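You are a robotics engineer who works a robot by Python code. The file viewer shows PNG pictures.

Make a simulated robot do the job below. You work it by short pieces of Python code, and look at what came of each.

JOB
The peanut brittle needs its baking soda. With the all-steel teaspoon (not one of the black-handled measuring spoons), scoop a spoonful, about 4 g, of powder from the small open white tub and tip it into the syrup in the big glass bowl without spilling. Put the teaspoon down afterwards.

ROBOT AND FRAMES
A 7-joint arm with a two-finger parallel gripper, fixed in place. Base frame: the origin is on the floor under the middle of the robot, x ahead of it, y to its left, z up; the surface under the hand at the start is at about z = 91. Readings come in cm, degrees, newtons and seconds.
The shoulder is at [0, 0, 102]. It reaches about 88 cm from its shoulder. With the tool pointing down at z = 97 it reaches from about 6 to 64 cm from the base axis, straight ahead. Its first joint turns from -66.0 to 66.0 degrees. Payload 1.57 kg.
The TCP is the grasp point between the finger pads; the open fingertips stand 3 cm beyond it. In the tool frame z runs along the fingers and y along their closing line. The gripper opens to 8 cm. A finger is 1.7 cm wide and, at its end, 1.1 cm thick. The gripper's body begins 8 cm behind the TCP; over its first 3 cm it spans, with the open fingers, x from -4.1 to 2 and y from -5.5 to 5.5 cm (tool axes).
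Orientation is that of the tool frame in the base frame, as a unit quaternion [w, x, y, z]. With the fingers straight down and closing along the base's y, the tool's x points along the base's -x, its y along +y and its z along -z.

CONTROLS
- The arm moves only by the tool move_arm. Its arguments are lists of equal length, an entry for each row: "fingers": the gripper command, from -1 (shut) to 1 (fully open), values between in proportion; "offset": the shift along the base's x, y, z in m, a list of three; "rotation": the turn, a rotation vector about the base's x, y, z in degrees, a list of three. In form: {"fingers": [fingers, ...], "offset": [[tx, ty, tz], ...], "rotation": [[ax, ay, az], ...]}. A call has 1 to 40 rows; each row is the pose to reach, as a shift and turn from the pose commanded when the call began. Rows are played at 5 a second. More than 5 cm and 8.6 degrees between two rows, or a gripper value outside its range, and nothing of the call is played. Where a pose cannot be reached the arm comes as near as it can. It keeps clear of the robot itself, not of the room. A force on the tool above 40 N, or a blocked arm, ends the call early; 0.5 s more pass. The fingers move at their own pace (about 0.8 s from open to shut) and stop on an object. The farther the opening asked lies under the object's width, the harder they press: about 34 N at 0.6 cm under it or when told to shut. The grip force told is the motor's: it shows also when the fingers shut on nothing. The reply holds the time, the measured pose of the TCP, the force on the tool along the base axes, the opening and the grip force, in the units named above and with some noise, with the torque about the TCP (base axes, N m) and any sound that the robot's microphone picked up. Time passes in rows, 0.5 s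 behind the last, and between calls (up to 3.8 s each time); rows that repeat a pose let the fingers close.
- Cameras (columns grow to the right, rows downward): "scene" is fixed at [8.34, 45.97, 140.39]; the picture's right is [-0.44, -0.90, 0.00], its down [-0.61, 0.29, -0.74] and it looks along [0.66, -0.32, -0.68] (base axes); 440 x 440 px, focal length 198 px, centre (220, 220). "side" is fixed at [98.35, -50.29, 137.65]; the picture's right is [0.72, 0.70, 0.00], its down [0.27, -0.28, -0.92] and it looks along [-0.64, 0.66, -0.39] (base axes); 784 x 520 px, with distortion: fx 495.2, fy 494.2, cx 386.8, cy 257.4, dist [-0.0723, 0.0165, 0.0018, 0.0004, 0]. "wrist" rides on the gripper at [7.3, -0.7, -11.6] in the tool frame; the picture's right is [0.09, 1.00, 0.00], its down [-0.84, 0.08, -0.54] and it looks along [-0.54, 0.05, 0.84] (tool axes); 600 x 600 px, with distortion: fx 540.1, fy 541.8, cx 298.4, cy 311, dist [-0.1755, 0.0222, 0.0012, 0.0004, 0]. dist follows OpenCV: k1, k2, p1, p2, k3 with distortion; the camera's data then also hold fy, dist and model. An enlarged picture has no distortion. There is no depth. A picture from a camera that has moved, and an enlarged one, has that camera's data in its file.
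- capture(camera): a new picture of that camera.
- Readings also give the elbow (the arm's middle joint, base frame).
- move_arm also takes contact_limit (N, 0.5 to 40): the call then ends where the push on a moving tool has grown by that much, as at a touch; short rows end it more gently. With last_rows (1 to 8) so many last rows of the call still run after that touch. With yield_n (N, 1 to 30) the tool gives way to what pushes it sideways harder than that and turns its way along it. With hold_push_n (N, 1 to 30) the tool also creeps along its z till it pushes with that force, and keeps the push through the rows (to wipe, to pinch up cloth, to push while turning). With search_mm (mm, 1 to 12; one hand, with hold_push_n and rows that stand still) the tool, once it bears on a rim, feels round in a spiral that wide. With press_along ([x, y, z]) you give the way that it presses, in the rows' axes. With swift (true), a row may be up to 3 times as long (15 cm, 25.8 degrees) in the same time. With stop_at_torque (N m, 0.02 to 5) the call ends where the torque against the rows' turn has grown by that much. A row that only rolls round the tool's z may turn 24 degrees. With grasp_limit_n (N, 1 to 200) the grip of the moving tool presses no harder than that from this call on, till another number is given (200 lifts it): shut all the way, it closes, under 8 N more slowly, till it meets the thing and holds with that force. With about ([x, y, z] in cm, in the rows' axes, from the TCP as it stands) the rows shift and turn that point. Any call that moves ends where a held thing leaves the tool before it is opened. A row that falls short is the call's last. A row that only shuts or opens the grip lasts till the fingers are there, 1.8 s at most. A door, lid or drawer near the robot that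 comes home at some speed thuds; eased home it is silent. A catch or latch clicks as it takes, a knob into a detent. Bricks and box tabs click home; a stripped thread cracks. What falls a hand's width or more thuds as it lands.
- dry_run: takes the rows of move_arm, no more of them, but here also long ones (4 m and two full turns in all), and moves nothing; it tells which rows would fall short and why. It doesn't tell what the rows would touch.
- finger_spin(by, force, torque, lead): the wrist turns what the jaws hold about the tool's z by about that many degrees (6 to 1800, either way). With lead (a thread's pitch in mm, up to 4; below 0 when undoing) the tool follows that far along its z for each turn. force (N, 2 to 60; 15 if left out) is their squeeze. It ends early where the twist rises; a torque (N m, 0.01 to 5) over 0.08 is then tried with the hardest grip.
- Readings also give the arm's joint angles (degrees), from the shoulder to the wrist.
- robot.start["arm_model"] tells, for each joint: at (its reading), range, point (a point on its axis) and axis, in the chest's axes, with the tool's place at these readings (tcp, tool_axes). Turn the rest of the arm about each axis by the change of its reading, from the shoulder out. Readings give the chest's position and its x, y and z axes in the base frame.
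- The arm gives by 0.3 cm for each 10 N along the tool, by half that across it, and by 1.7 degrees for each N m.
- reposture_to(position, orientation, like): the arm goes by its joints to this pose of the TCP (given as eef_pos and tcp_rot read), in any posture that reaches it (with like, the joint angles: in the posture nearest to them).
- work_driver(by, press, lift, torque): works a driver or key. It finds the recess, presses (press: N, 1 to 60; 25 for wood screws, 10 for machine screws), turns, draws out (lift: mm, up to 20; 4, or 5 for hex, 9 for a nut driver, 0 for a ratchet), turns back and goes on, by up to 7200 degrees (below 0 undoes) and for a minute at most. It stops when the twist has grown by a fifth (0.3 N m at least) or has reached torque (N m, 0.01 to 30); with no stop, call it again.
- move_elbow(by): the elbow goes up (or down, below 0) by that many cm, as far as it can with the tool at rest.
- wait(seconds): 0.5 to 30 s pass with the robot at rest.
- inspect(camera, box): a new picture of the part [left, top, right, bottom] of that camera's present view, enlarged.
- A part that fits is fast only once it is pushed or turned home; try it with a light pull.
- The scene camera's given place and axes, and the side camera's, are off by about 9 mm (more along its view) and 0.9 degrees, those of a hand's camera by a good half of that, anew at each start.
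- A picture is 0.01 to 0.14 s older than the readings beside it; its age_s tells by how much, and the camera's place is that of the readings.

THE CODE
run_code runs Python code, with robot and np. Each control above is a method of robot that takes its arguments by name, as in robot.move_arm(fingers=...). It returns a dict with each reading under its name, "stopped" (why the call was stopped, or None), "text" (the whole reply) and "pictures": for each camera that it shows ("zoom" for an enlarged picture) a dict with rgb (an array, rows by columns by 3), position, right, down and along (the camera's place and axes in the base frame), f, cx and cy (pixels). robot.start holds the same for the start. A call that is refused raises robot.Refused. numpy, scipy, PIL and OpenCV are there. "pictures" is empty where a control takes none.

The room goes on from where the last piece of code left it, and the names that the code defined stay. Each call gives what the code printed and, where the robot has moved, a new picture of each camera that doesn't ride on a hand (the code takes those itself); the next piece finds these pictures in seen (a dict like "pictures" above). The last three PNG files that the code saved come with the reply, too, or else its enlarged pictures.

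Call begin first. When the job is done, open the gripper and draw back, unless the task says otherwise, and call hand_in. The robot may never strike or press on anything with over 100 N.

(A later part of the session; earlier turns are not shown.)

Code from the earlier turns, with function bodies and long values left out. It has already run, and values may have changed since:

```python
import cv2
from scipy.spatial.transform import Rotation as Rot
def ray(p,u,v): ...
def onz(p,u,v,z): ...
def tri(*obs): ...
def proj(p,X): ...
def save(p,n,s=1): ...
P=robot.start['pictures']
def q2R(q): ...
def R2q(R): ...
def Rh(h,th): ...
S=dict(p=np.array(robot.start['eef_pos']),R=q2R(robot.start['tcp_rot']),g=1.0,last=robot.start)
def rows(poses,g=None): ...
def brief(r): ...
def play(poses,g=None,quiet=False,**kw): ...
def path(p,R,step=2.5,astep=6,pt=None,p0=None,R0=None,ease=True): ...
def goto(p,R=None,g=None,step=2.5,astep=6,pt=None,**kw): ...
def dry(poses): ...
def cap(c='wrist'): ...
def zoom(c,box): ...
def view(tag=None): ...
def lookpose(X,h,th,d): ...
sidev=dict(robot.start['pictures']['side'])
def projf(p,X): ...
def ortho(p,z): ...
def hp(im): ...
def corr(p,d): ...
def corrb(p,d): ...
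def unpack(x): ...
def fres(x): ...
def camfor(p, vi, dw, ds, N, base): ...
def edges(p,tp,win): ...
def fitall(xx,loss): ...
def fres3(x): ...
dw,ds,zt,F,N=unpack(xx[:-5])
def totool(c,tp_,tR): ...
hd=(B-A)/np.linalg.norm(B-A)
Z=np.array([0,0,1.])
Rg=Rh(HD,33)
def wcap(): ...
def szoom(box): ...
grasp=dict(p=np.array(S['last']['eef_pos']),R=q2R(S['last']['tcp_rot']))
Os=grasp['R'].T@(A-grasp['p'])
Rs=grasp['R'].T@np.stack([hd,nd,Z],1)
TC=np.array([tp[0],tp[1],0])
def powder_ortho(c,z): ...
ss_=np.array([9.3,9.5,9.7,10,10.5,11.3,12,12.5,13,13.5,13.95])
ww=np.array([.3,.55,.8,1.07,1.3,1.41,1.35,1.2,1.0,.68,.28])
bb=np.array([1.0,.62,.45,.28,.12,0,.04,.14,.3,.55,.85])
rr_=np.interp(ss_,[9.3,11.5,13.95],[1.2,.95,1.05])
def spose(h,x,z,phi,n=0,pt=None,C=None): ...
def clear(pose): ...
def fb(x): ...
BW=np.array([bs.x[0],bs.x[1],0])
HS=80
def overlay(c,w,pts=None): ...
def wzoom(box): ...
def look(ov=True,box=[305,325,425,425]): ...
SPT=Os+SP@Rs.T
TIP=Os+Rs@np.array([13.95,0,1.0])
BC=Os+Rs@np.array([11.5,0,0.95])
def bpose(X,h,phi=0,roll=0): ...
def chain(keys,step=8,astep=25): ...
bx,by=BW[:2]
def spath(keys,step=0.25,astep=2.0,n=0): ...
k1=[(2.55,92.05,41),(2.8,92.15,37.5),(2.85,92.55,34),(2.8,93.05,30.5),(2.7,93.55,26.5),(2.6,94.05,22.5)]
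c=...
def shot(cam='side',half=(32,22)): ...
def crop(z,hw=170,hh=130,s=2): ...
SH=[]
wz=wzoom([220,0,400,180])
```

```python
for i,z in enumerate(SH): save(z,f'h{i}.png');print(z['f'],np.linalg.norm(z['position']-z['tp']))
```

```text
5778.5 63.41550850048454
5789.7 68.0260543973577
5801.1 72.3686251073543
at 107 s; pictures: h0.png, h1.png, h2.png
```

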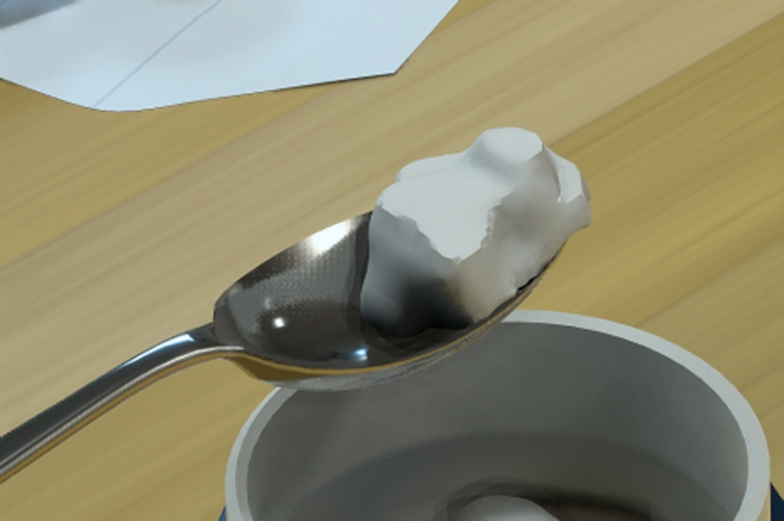

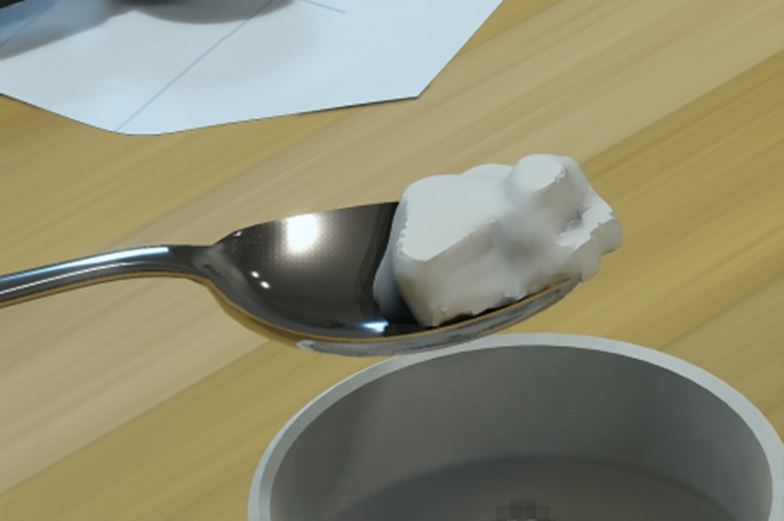

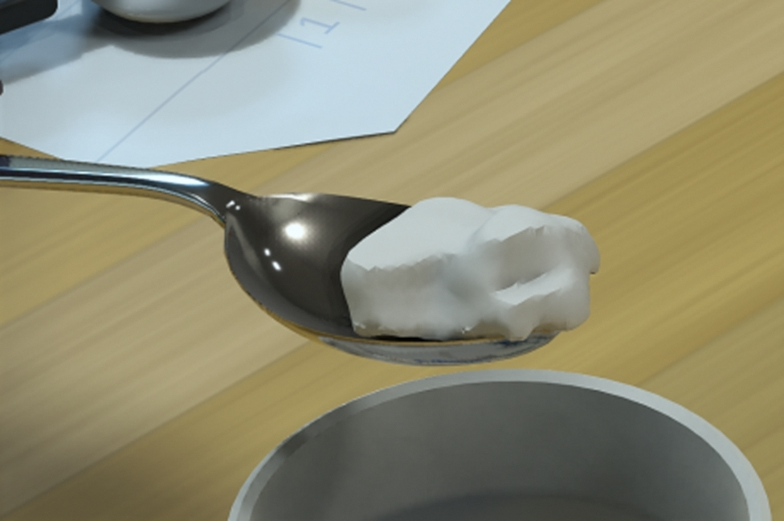

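```python
from matplotlib.path import Path as MP
```

```text
Traceback (most recent call last):
  File "code28", line 2, in <module>
    from matplotlib.path import Path as MP
ModuleNotFoundError: No module named 'matplotlib'
at 107 s; pictures: none, as the robot has not moved
```

```python
polys=[[(361,316),(364,270),(369,240),(371,212),(380,192),(397,180),(400,168),(420,159),(465,152),(482,133),(500,127),(525,128),(541,138),(546,147),(575,164),(584,185),(590,210),(588,226),(568,236),(555,258),(535,280),(515,295),(490,316),(465,327),(430,328),(400,337),(380,332)],
[(373,290),(378,268),(388,245),(396,208),(408,186),(430,176),(462,173),(475,166),(495,164),(514,166),(525,156),(545,153),(570,157),(581,168),(590,186),(612,208),(621,228),(620,245),(600,255),(597,272),(585,282),(565,278),(525,305),(500,316),(460,326),(430,330),(415,325),(390,320),(378,308)],
[(341,275),(346,258),(360,241),(390,220),(415,204),(440,197),(465,199),(488,208),(510,204),(535,209),(570,217),(590,230),(598,250),(599,270),(590,275),(589,315),(575,328),(555,333),(535,335),(520,341),(505,338),(470,340),(445,340),(400,338),(358,334),(350,310)],
[(235,-150),(215,0),(205,30),(193,65),(193,95),(205,125),(216,160),(245,195),(270,232),(300,244),(335,232),(360,195),(400,184),(435,176),(447,150),(446,120),(432,92),(416,75),(417,40),(417,0),(405,-150)]]
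wz['tp']=SH[2]['tp'];wz['tR']=SH[2]['tR']
vs=0.05
gs,gn,gu=np.meshgrid(np.arange(9.3,15,vs),np.arange(-2,2,vs),np.arange(0,3.2,vs),indexing='ij')
G=np.stack([gs,gn,gu],-1).reshape(-1,3)
w_,b_,r_=[np.interp(G[:,0],ss_,a) for a in(ww,bb,rr_)]
floor=np.where(np.abs(G[:,1])<w_,r_-(r_-b_-0.1)*np.clip(1-(G[:,1]/w_)**2,0,1)**0.85,r_-0.1)
inb=(G[:,2]>floor)
print('level spoon ml',(inb&(G[:,2]<0.97)&(np.abs(G[:,1])<w_)&(G[:,0]<13.95)).sum()*vs**3)
def hull(shots,polys,offs):
    keep=inb.copy()
    for z,pl,of in zip(shots,polys,offs):
        m=np.zeros((1200,1200),'uint8');cv2.fillPoly(m,[np.array(pl,'int32')+200],1)
        uv=(projf(z,z['tp']+(Os+G@Rs.T)@z['tR'].T)+of+200).round().astype(int).clip(0,1199)
        keep&=m[uv[:,1],uv[:,0]]>0
    return keep
neck=np.array([9.35,0,1.2]);offs=[]
for z,q in zip(SH+[wz],[(218,330),(208,258),(227,205),(295,395)]):
    offs.append(np.array(q)-projf(z,(z['tp']+z['tR']@(Os+Rs@neck))[None])[0])
print(offs)
k=hull(SH+[wz],polys,offs);print('hull ml',k.sum()*vs**3,G[k].min(0),G[k].max(0))
K=k.reshape(gs.shape)
save(np.vstack([cv2.resize((K.sum(2).T*6).clip(0,255).astype('uint8'),None,fx=6,fy=6),cv2.resize((K.sum(1).T[::-1]*4).clip(0,255).astype('uint8'),None,fx=6,fy=6)]),'k.png')
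```

```text
level spoon ml 4.615125000000001
[array([-13.25,   4.02]), array([-0.32, -6.29]), array([-9.76, -4.11]), array([-1.14,  0.84])]
hull ml 6.468750000000002 [11.2  -1.35  0.15] [14.05  1.25  2.65]
at 107 s; pictures: k.png
```

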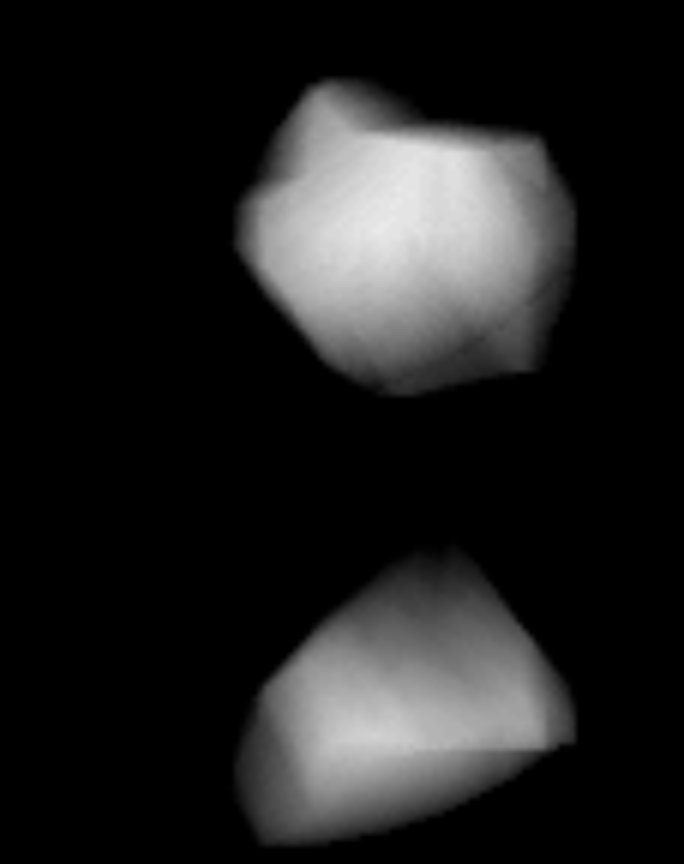

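```python
def tospoon(z,of=(0,0)):
    q=dict(z);M=Rs.T@z['tR'].T
    q['position']=Rs.T@(z['tR'].T@(z['position']-z['tp'])-Os)
    for k in('right','down','along'): q[k]=M@z[k]
    q['cx']=z['cx']+of[0];q['cy']=z['cy']+of[1];return q
Q=[tospoon(z,o) for z,o in zip(SH+[wz],offs)]
print('near plateau corner',tri((Q[0],458,261),(Q[1],418,261),(Q[2],365,269),(Q[3],432,141)))
print('far plateau corner',tri((Q[0],378,205),(Q[1],408,200),(Q[3],255,115)))
print('plateau mid edge',tri((Q[0],500,200),(Q[1],495,221),(Q[2],450,253),(Q[3],388,35)))
print('bump',tri((Q[0],543,150),(Q[1],567,170),(Q[2],548,227)))
print('bump top',tri((Q[0],513,141),(Q[1],542,170),(Q[2],515,222)))
print('base corner',tri((Q[0],478,321),(Q[1],430,326),(Q[2],358,333),(Q[3],440,172)))
print('front ledge',tri((Q[0],590,212),(Q[1],612,212),(Q[2],575,272)))
for top in(1.6,1.8,2.0): print(top,(k&(G[:,2]<top)).sum()*vs**3)
```

```text
near plateau corner (array([11.87, -1.1 ,  1.62]), [0.03, 0.08, 0.12, 0.07])
far plateau corner (array([11.82,  0.54,  1.48]), [0.03, 0.17, 0.18])
plateau mid edge (array([12.76, -0.61,  1.77]), [0.04, 0.08, 0.09, 0.03])
bump (array([13.65,  0.02,  1.87]), [0.22, 0.14, 0.16])
bump top (array([13.31, -0.01,  1.99]), [0.06, 0.07, 0.05])
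base corner (array([11.92, -1.33,  0.91]), [0.04, 0.06, 0.07, 0.03])
front ledge (array([14.05, -0.2 ,  1.29]), [0.49, 0.16, 0.34])
1.6 4.914625000000001
1.8 5.573625000000002
2.0 6.027750000000001
at 107 s; pictures: none, as the robot has not moved
```

```python
HS=48
goto(*spose(HS,1.5,99.8,-3),pt=TIP,step=1.0,astep=3)
k=spose(HS,1.5,100.6,-24)
low=lambda pose:min((pose[0]+pose[1]@(Os+Rs@np.array(q)))[2] for q in[(0,0,0),(1.5,0,0),(3.7,0,0)])
print(low(k));dry([k])
goto(*k,pt=TIP,step=1.0,astep=2)
z=shot();save(z,'h0.png');save(wzoom([220,0,400,180]),'w.png')
```

```text
t 110.9 p [49.96, -19.14, 101.02] z [ 0.39  0.43 -0.81] F [1.6, 0.3, 0.6] T [0.0, 0.02, -0.03] w 0.7 gf 24.5 q [34.8, 26.5, 17.5, 73.5, 40.3, 63.7, 78.8] stop None
94.01045330848376
every row is in reach
t 114.3 p [50.12, -19.03, 97.74] z [ 0.56  0.63 -0.54] F [0.0, -0.5, -0.5] T [-0.01, 0.04, 0.0] w 0.7 gf 24.8 q [41.0, 30.0, 24.9, 75.4, 64.2, 68.8, 55.1] stop None
at 115 s; pictures: scene, side, h0.png, w.png
```

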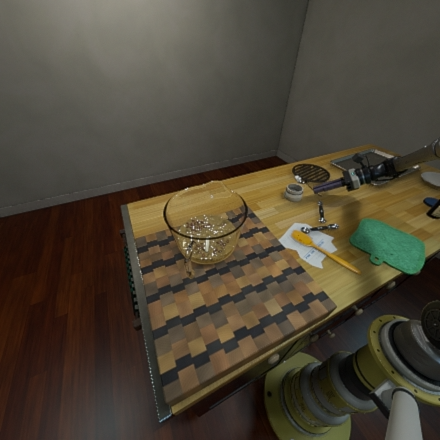

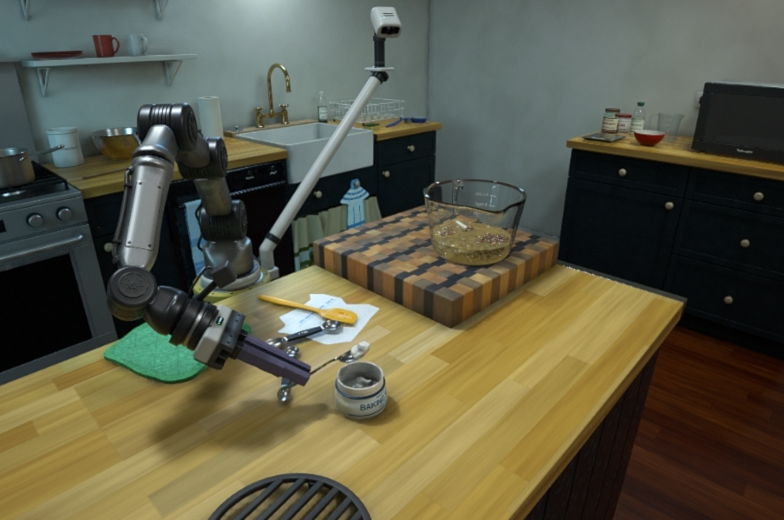

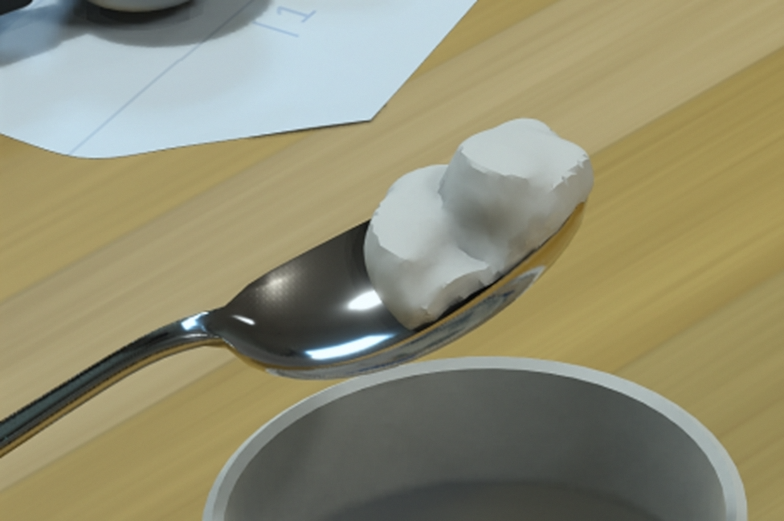

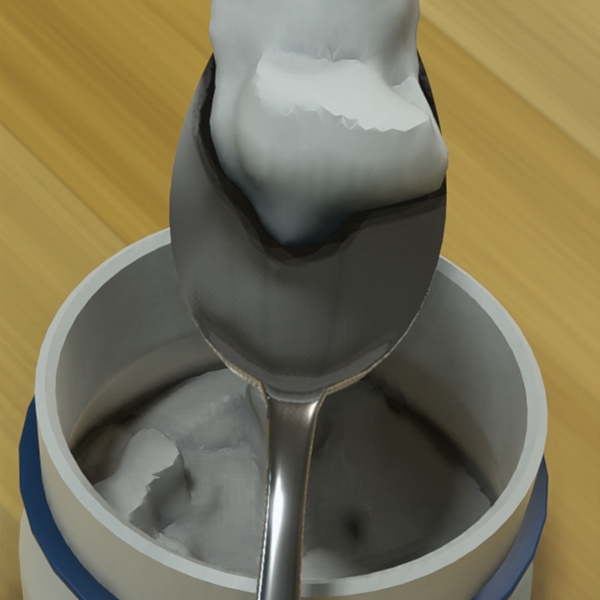

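```python
def gn_(k,n,pt=BC):
    p0,R0=S['p'],S['R'];rv=Rot.from_matrix(k[1]@R0.T).as_rotvec();a=p0+R0@pt;b=k[0]+k[1]@pt;out=[]
    for i in range(1,n+1):
        s=i/n;s=s**3*(10-15*s+6*s*s);Ri=Rot.from_rotvec(rv*s).as_matrix()@R0
        out.append((a+(b-a)*s-Ri@pt,Ri))
    return out
K1=bpose([TC[0]-.5,TC[1]-.5,102],48,-10);K2=bpose([54,0,111],48,-10);K3=bpose([51,12,115.5],50,-10);K4=bpose([bx,by,115.5],65,-8)
K5=bpose([bx,by,110],70,30,0);K6=bpose([bx,by,108.5],70,50,-95)
c=chain([K1,K2,K3,K4,K5,K6],4,12);print(len(c))
t=robot.dry_run(**rows(c))['text'];print(t)
if 'every' in t:
    play(gn_(K1,14));play(gn_(K2,30));z1=shot(half=(40,27));save(z1,'h0.png')
    play(gn_(K3,28));z2=shot(half=(40,27));save(z2,'h1.png');save(wzoom([220,0,400,180]),'w.png')
```

```text
29
every row is in reach
t 117.9 p [50.13, -19.07, 102.3] z [ 0.46  0.51 -0.73] F [0.1, 0.3, -0.4] T [-0.02, -0.04, 0.0] w 0.7 gf 25.2 q [37.2, 26.0, 18.6, 74.0, 48.2, 66.2, 72.5] stop None
t 124.1 p [47.84, -6.6, 111.3] z [ 0.46  0.51 -0.73] F [-1.1, 0.5, -0.6] T [0.0, 0.04, 0.03] w 0.7 gf 24.5 q [25.4, 9.0, 17.0, 85.8, 47.5, 62.8, 86.0] stop None
t 130.3 p [45.12, 5.16, 115.82] z [ 0.45  0.52 -0.73] F [0.2, -0.3, -0.4] T [-0.01, 0.02, 0.01] w 0.7 gf 25.1 q [10.1, -0.6, 15.2, 92.3, 44.5, 57.0, 100.3] stop None
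at 131 s; pictures: scene, side, h0.png, h1.png, w.png
```

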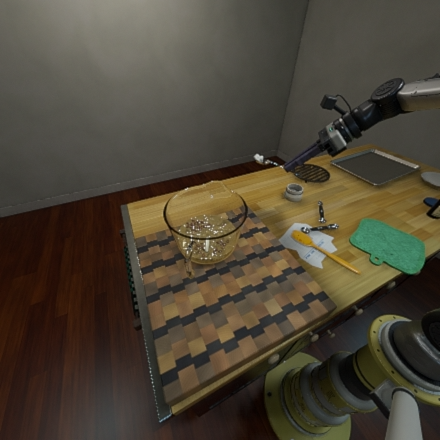

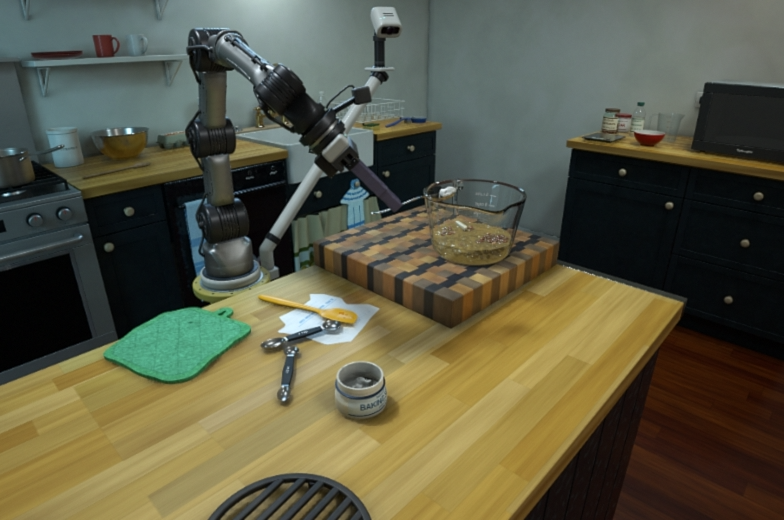

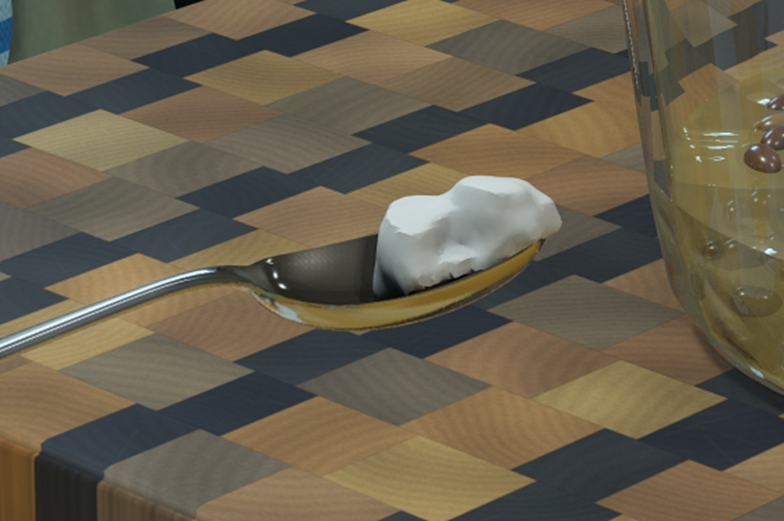

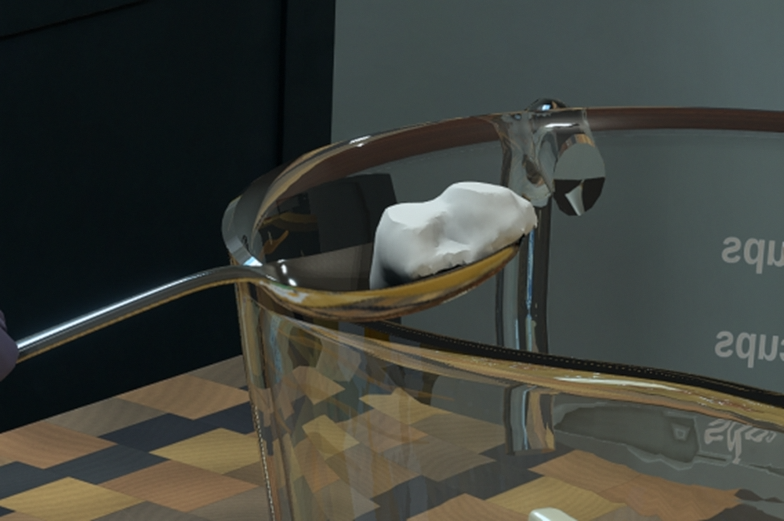

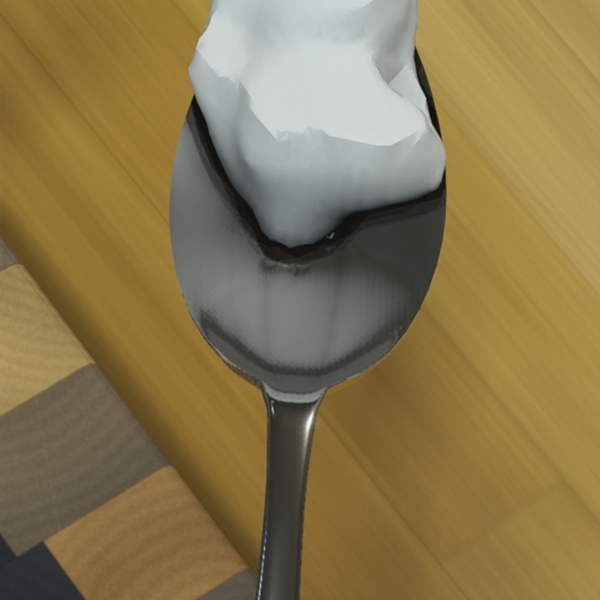

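```python
play(gn_(K4,38))
w=wcap();save(w,'w.png')
z=shot(half=(90,60));save(z,'h0.png')
z=zoom('scene',[145,140,275,270]);save(z,'h1.png')
```

```text
t 138.5 p [39.52, 24.62, 116.14] z [ 0.28  0.59 -0.75] F [-0.4, 0.4, -0.4] T [-0.01, 0.0, 0.0] w 0.7 gf 25.1 q [-19.0, -1.1, 14.0, 92.7, 38.0, 49.7, 115.1] stop None
at 140 s; pictures: scene, side, w.png, h0.png, h1.png
```

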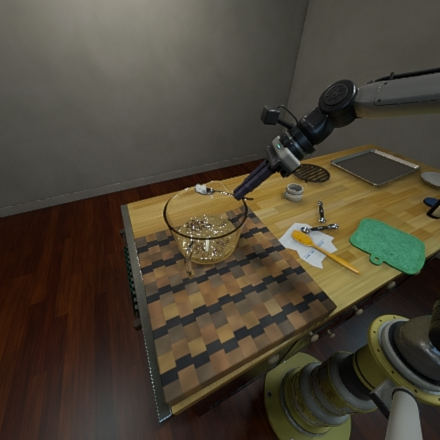

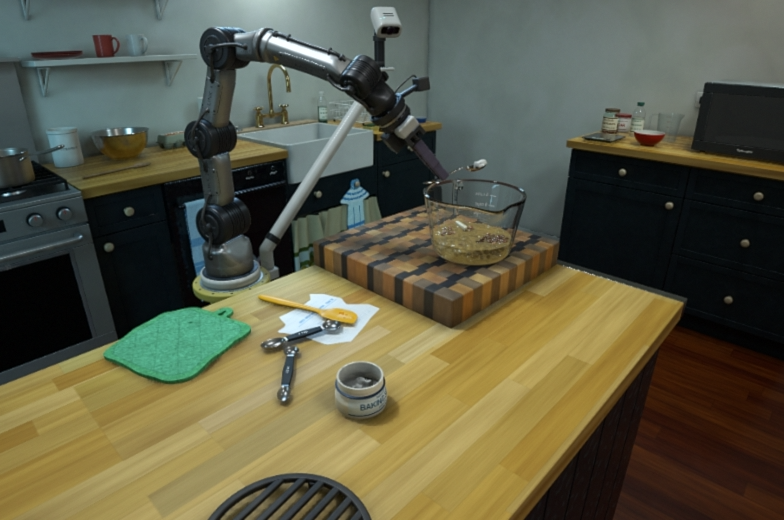

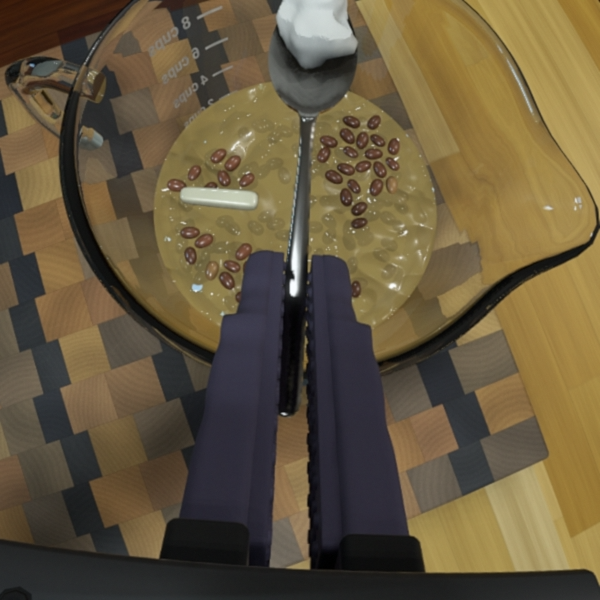

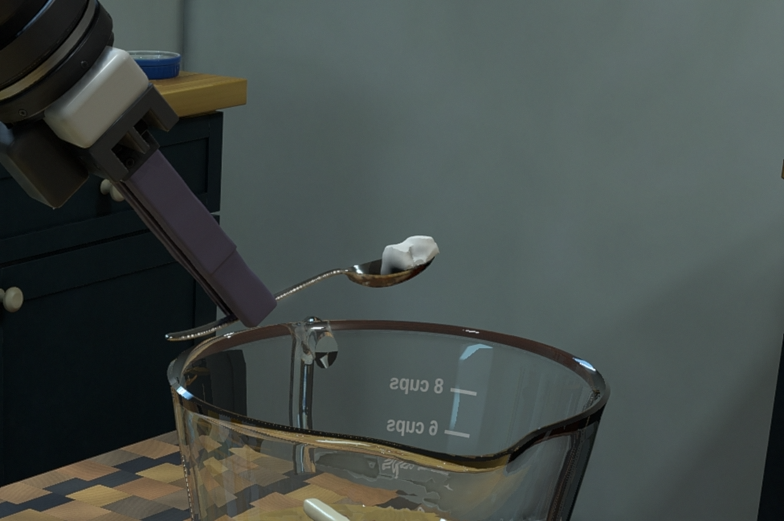

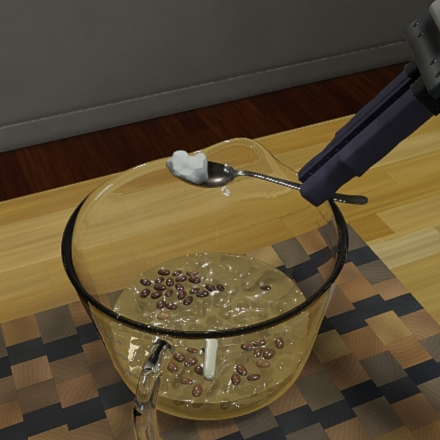

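```python
print('syrup centre',onz(w,296,208,101),'rim',[np.round(np.hypot(*(onz(w,*q,110.2)[:2]-BW[:2])),1) for q in[(70,170),(125,290),(205,355),(400,358),(125,10),(480,20)]])
def box(x,y,z,n=5): return np.array([[a,b,c] for a in np.linspace(*x,n) for b in np.linspace(*y,n) for c in np.linspace(*z,n)])
HP=np.vstack([box((-1,1),(-2,2),(-8,3),7),box((-4.1,2),(-5.5,5.5),(-11,-8)),box((-5,5),(-6,6),(-24,-11)),box((5,11),(-3.5,2.5),(-16,-10)),Os+np.array([[s,0,0.1] for s in range(0,6)])@Rs.T,SPT])
def bclear(pose):
    W=pose[0]+HP@pose[1].T;r=np.hypot(W[:,0]-bx,W[:,1]-by);z=W[:,2]
    rw=np.interp(z,[97,110.2],[8,10.1]);d=np.where(z>110.2,np.hypot(r-10.1,z-110.2),np.abs(r-rw))
    hdl=np.linalg.norm(W-np.array([31.5,38,109]),axis=1)-3
    return min(d.min(),hdl.min()),z.min()
K5=bpose([bx,by-.3,109],70,28,0);K6=bpose([bx,by,107.5],72,55,-25);K7=bpose([bx,by,108],72,55,-100)
c=chain([K5,K6,K7],1.5,6);print(np.array([bclear(p) for p in c]).T)
t=robot.dry_run(**rows(c))['text'];print(t)
if 'every' in t and min(bclear(p)[0] for p in c)>1.5:
    play(gn_(K5,24));save(shot(half=(75,50)),'h0.png')
    play(gn_(K6,24));save(wcap(),'w.png');save(shot(half=(90,60)),'h1.png')
```

```text
syrup centre [ 43.46  32.38 101.  ] rim [np.float64(9.8), np.float64(9.9), np.float64(10.2), np.float64(10.2), np.float64(9.9), np.float64(10.0)]
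[[  3.02   3.01   2.93   2.78   2.65   2.57   2.54   2.8    3.08   3.38
    3.69   4.02   4.36   4.7    4.62   4.56   4.52   4.49   4.18   3.47
    3.03   2.88   2.82   2.79   2.83   2.96   3.33]
 [113.07 112.7  111.75 110.78 109.78 108.75 107.71 107.39 107.06 106.72
  106.39 106.06 105.74 105.43 105.46 105.49 105.52 105.55 105.59 105.62
  105.64 105.67 105.7  105.73 105.76 105.79 105.83]]
every row is in reach
t 144.6 p [41.07, 26.13, 114.78] z [ 0.03  0.08 -1.  ] F [0.1, 0.3, -0.7] T [-0.01, -0.01, 0.02] w 0.7 gf 25.1 q [-31.1, 23.2, 3.1, 64.4, 3.0, 85.3, 141.0] stop None
t 150.0 p [41.54, 29.37, 115.61] z [ 0.24 -0.4  -0.88] F [1.5, -1.1, 0.1] T [-0.02, -0.01, 0.04] w 0.7 gf 24.8 q [-46.7, 35.9, -0.3, 50.5, -27.2, 100.6, 133.6] stop None
at 151 s; pictures: scene, side, h0.png, w.png, h1.png
```

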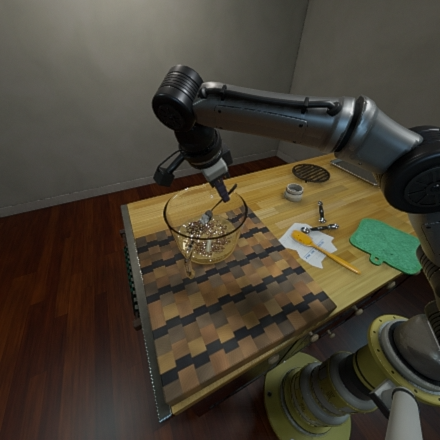

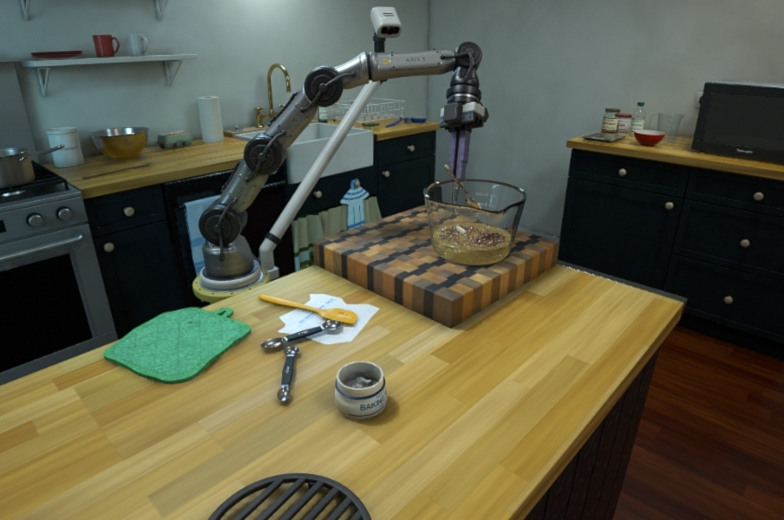

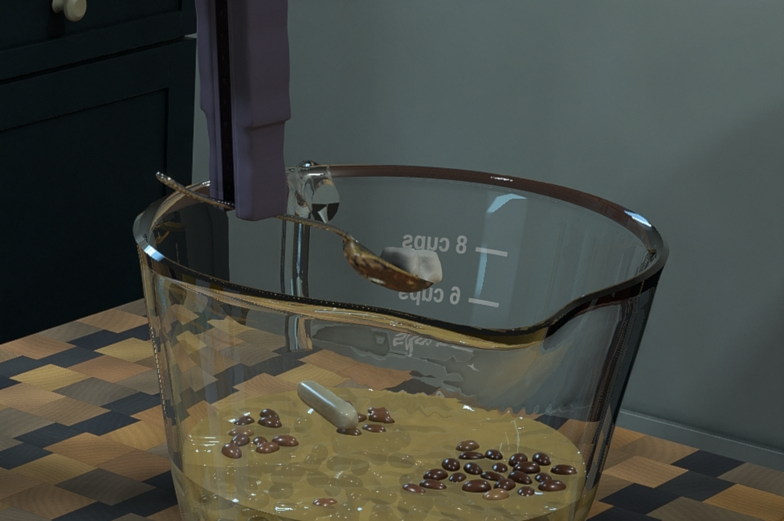

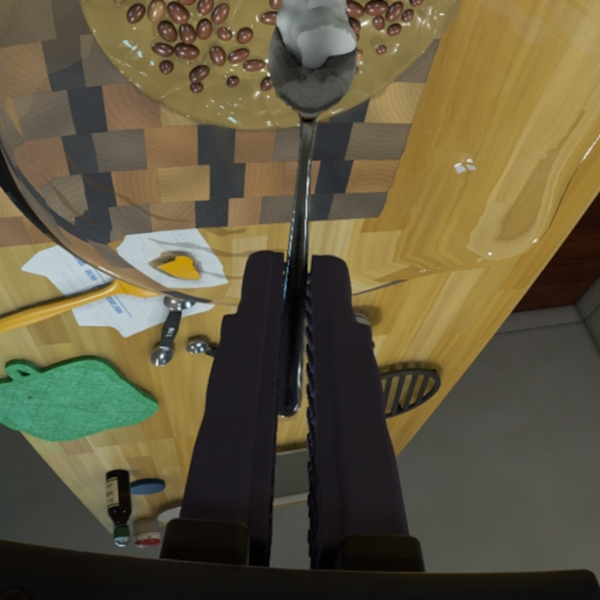

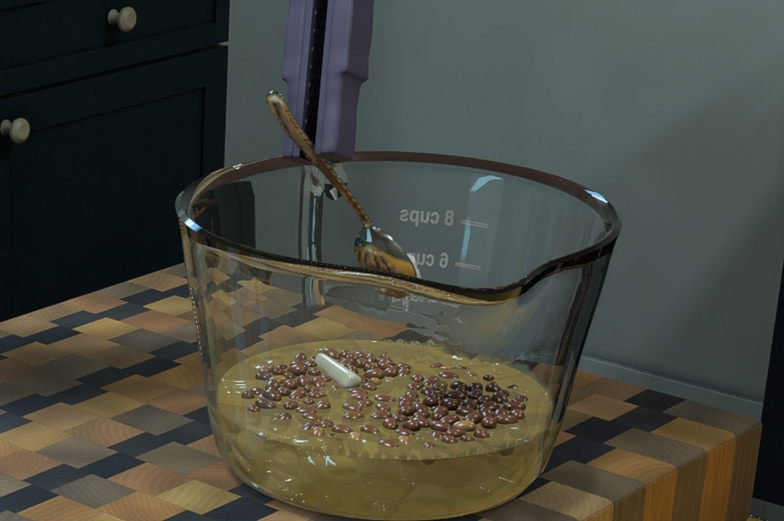

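```python
play(gn_(K7,30));robot.wait(seconds=1.0)
save(wzoom([190,0,430,240]),'w.png');save(shot(half=(90,60)),'h1.png');save(zoom('scene',[155,165,265,275]),'h0.png')
```

```text
t 157.3 p [40.22, 28.19, 114.86] z [ 0.92  0.16 -0.36] F [0.3, -0.7, 0.9] T [-0.01, 0.02, -0.01] w 0.7 gf 24.8 q [-51.3, -9.1, 28.9, 104.1, -98.1, 38.7, 155.6] stop None
at 159 s; pictures: scene, side, w.png, h1.png, h0.png
```

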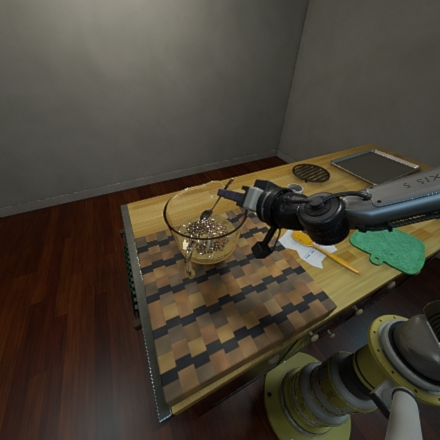

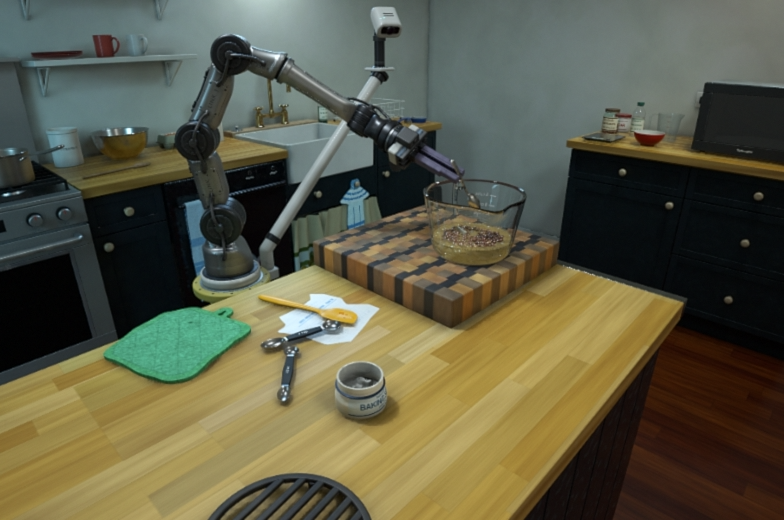

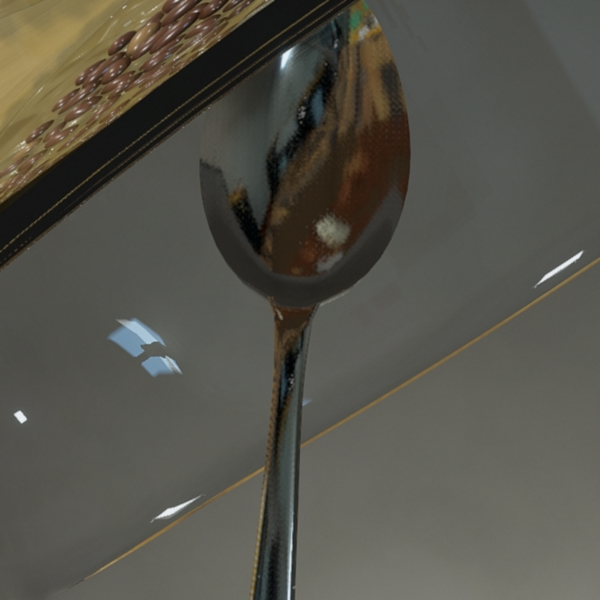

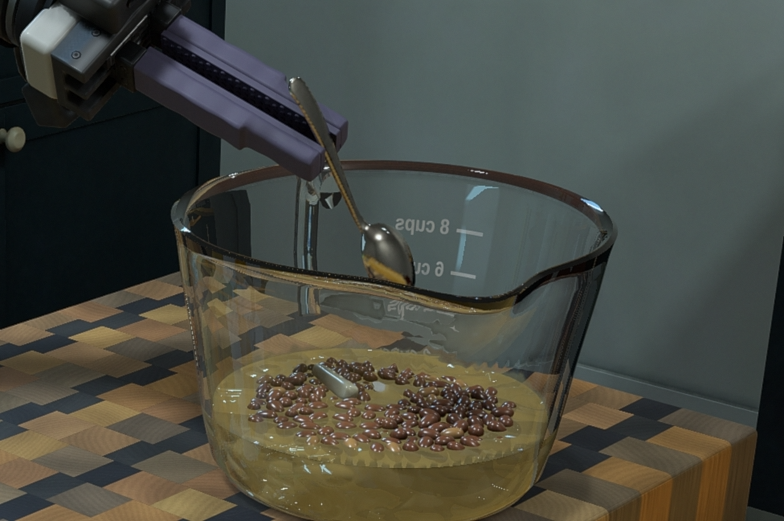

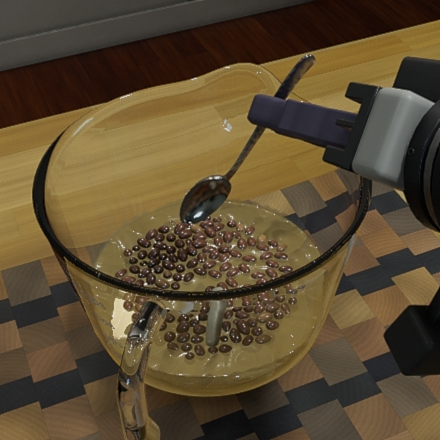

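```python
K8=bpose([bx,by,110],70,35,-10);K9=bpose([bx,by,116.5],65,-5)
c=chain([K8,K9],1.5,6);print(min(bclear(p)[0] for p in c));t=robot.dry_run(**rows(c))['text'];print(t)
if 'every' in t:
    play(gn_(K8,28));play(gn_(K9,18))
    save(wcap(),'w.png');save(wzoom([140,20,460,340]),'h0.png');save(shot(half=(40,27)),'h1.png')
```

```text
3.2543689175907797
every row is in reach
t 164.6 p [41.07, 27.34, 116.51] z [ 0.13 -0.08 -0.99] F [-0.4, 0.1, 0.6] T [0.01, -0.04, -0.01] w 0.7 gf 24.8 q [-37.1, 26.0, 1.7, 58.6, -7.9, 90.6, 141.4] stop None
t 168.7 p [39.6, 24.85, 117.58] z [ 0.26  0.55 -0.79] F [0.4, 0.4, -0.4] T [-0.01, 0.02, 0.01] w 0.7 gf 24.6 q [-20.3, 0.4, 12.5, 88.2, 31.9, 54.4, 121.7] stop None
at 170 s; pictures: scene, side, w.png, h0.png, h1.png
```

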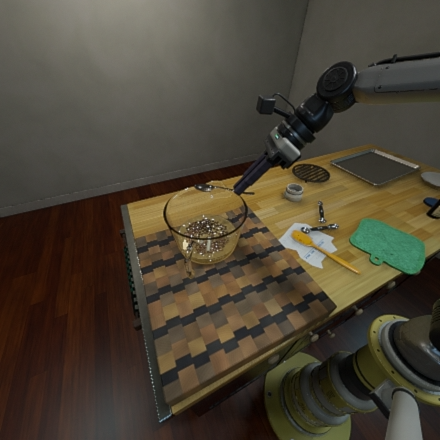

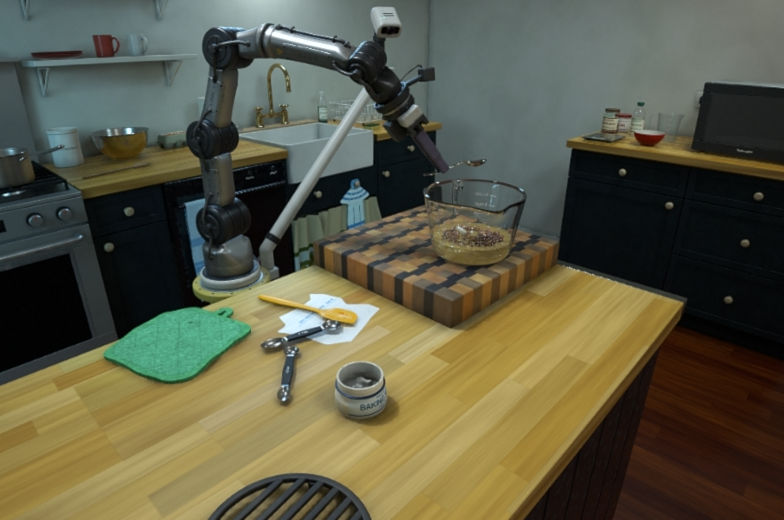

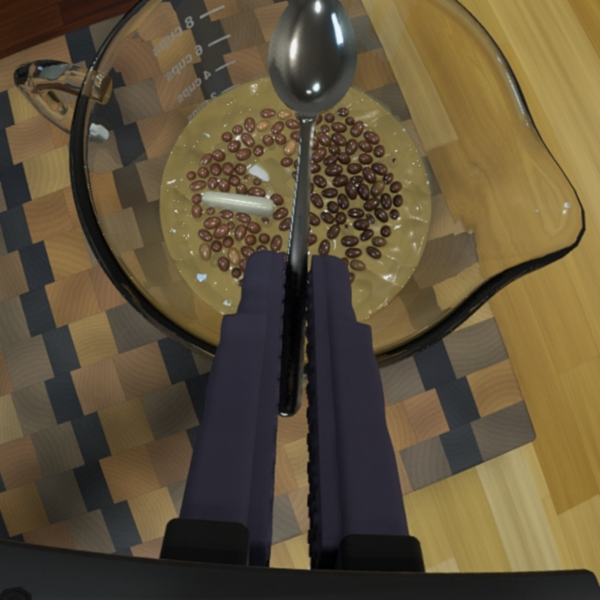

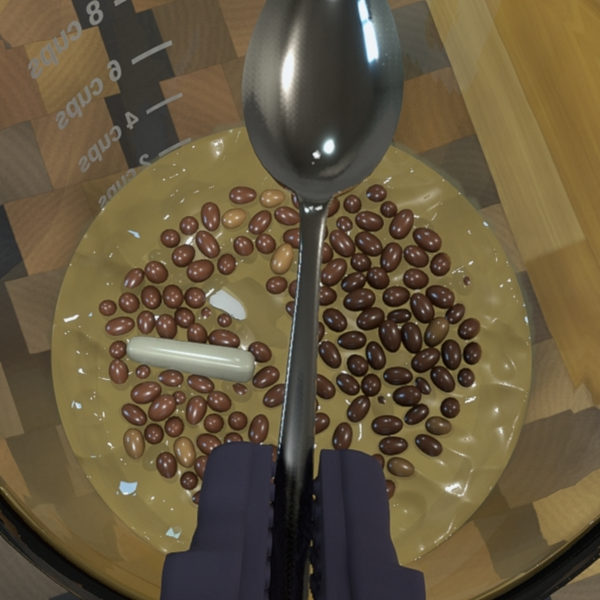

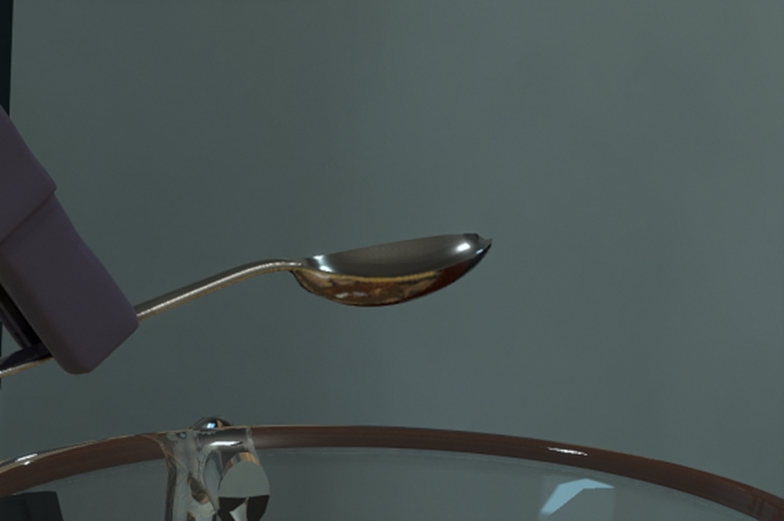

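```python
pp=grasp['p'].copy()
keys=[bpose([51,12,116.5],56.5,-3),(np.array([60,-6,104.]),Rg),(pp+Z*4.5-hd*2.5,Rg),(pp+Z*0.6,Rg)]
c=chain(keys,4,12);t=robot.dry_run(**rows(c))['text'];print(t)
if 'every' in t:
    for k,n in zip(keys,(16,16,12,12)): play(gn_(k,n))
    r=play([(pp+Z*(0.6-0.06*i),Rg) for i in range(1,11)],contact_limit=2.5)
    r=robot.wait(seconds=0.8);brief(r);print(pp)
    save(wcap(),'w.png');save(szoom([420,360,550,447]),'s.png')
```

```text
every row is in reach
t 173.0 p [45.84, 4.71, 118.03] z [ 0.33  0.49 -0.81] F [0.0, 0.1, 0.2] T [0.02, 0.02, -0.03] w 0.7 gf 25.3 q [9.0, 5.8, 11.1, 81.5, 35.0, 68.8, 105.2] stop None
t 176.5 p [60.08, -5.85, 103.98] z [ 0.31  0.45 -0.84] F [-1.1, 0.2, -0.2] T [-0.02, 0.03, 0.0] w 0.7 gf 24.4 q [16.7, 37.0, 10.5, 57.5, 34.4, 67.9, 95.5] stop None
t 179.3 p [68.32, -7.17, 98.4] z [ 0.31  0.46 -0.84] F [-0.7, -0.6, -0.6] T [-0.01, 0.0, 0.01] w 0.7 gf 24.7 q [15.6, 65.2, -0.9, 28.1, 32.1, 78.0, 103.8] stop None
t 182.0 p [69.64, -5.04, 94.48] z [ 0.31  0.46 -0.84] F [0.3, -0.4, 0.0] T [0.01, 0.05, 0.01] w 0.7 gf 24.4 q [13.5, 68.2, 0.2, 27.4, 32.2, 74.1, 103.7] stop None
time: 184.8
eef_pos: [69.77, -5.0, 93.98]
tcp_rot: [-0.134, 0.844, 0.454, 0.253]
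ft_force: [-0.6, -0.7, -0.3]
ft_torque: [0.01, 0.03, 0.02]
grip_width: 0.7
grasp_force: 24.9
joint angles: [13.5, 69.2, -0.1, 26.5, 32.3, 74.2, 103.8]
elbow: [34.63, -8.11, 112.54]
joints allow a turn about the tool's z of: [60.0, -280.0]
chest position: [-0.08, -0.11, 102.06]
chest axes: [[1.0, 0.0, 0.0], [0.0, 1.0, 0.0], [0.0, 0.0, 1.0]]
stopped in row 10: the force on the tool changed by as much as was asked; the commanded pose now lies on the row's line, as far along as the tool got
t 185.6 p [69.78, -4.99, 93.98] z [ 0.31  0.46 -0.84] F [0.2, -0.2, 0.0] T [0.0, -0.01, 0.04] w 0.7 gf 24.8 q [13.5, 69.2, -0.1, 26.5, 32.3, 74.2, 103.8] stop None
[69.74 -5.14 93.95]
at 186 s; pictures: scene, side, w.png, s.png
```

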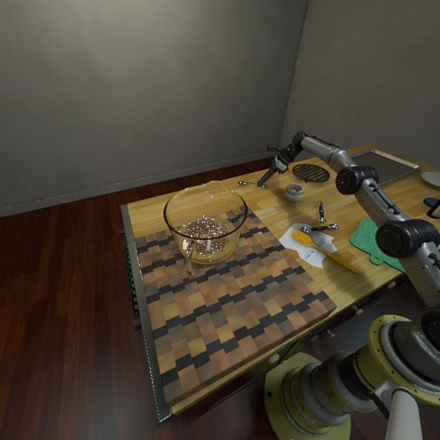

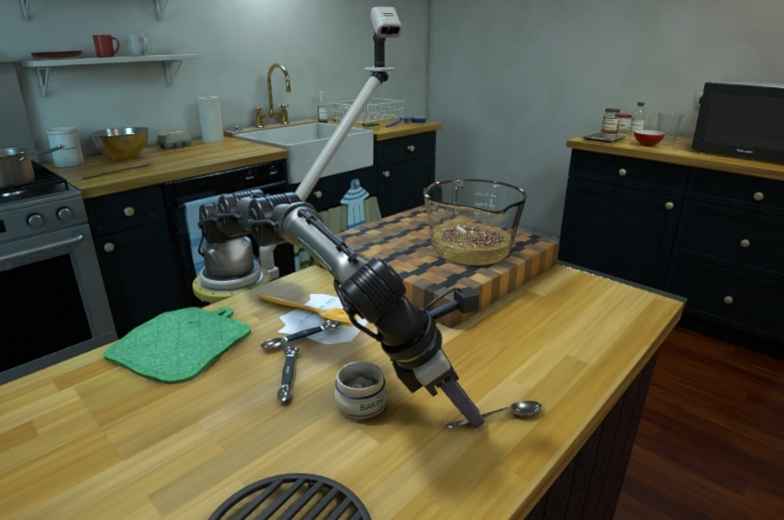

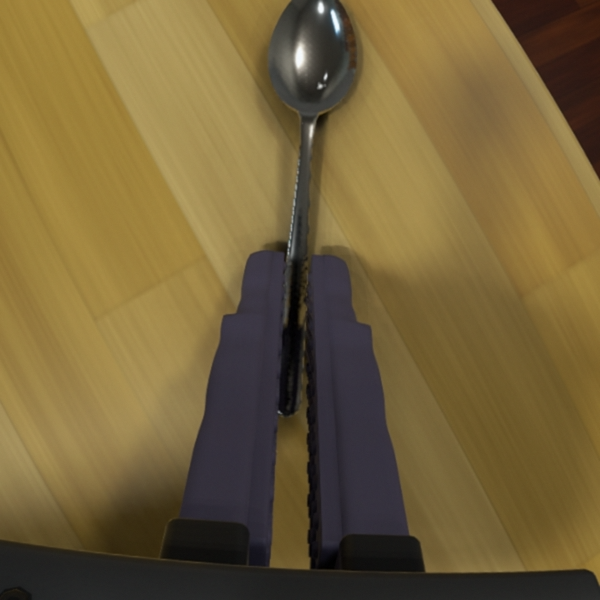

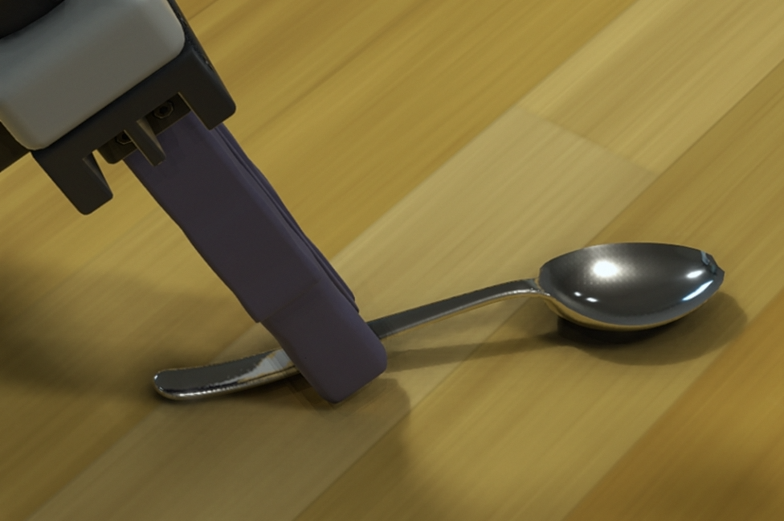

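```python
S['R']=Rg;p0=S['p'].copy()
play([(p0,Rg)]*7,g=[-0.85,-0.78,-0.7,-0.6,-0.5,-0.4,-0.4])
goto(p0-3*Rg[:,2]+Z*0.5,Rg,step=0.8)
goto([62,-8,105],Rg)
goto([55,-10,110],Rg,g=1.0)
w=wcap();save(w,'w.png')
goto([48,-5,122],Rh(56,15))
save(szoom([300,290,570,470]),'s.png');save(szoom([300,160,580,345]),'s2.png')
```

```text
t 187.6 p [69.78, -4.99, 93.97] z [ 0.31  0.46 -0.84] F [0.6, -0.7, -0.1] T [0.01, 0.01, 0.0] w 2.4 gf 0.0 q [13.5, 69.2, -0.1, 26.5, 32.3, 74.2, 103.8] stop None
t 189.5 p [68.71, -6.39, 96.99] z [ 0.31  0.46 -0.84] F [0.3, -0.1, -0.1] T [0.0, 0.01, -0.02] w 2.4 gf 0.0 q [14.9, 66.2, -0.6, 27.9, 32.2, 76.7, 103.7] stop None
t 191.3 p [61.91, -8.18, 105.02] z [ 0.31  0.46 -0.84] F [0.1, 0.2, 0.0] T [0.02, 0.01, 0.0] w 2.4 gf 0.2 q [18.2, 44.2, 6.0, 48.1, 33.2, 74.5, 98.2] stop None
t 193.0 p [54.88, -10.09, 110.02] z [ 0.31  0.46 -0.84] F [-1.1, 0.7, -0.5] T [-0.02, -0.02, 0.04] w 8.0 gf 0.0 q [22.6, 30.1, 8.8, 60.8, 33.7, 75.7, 93.6] stop None
t 195.5 p [47.99, -4.99, 122.04] z [ 0.15  0.22 -0.97] F [-1.2, -0.1, -0.2] T [-0.01, -0.04, -0.01] w 8.0 gf 0.0 q [12.3, 25.2, -0.7, 53.2, 14.0, 96.4, 114.0] stop None
at 196 s; pictures: scene, side, w.png, s.png, s2.png
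```

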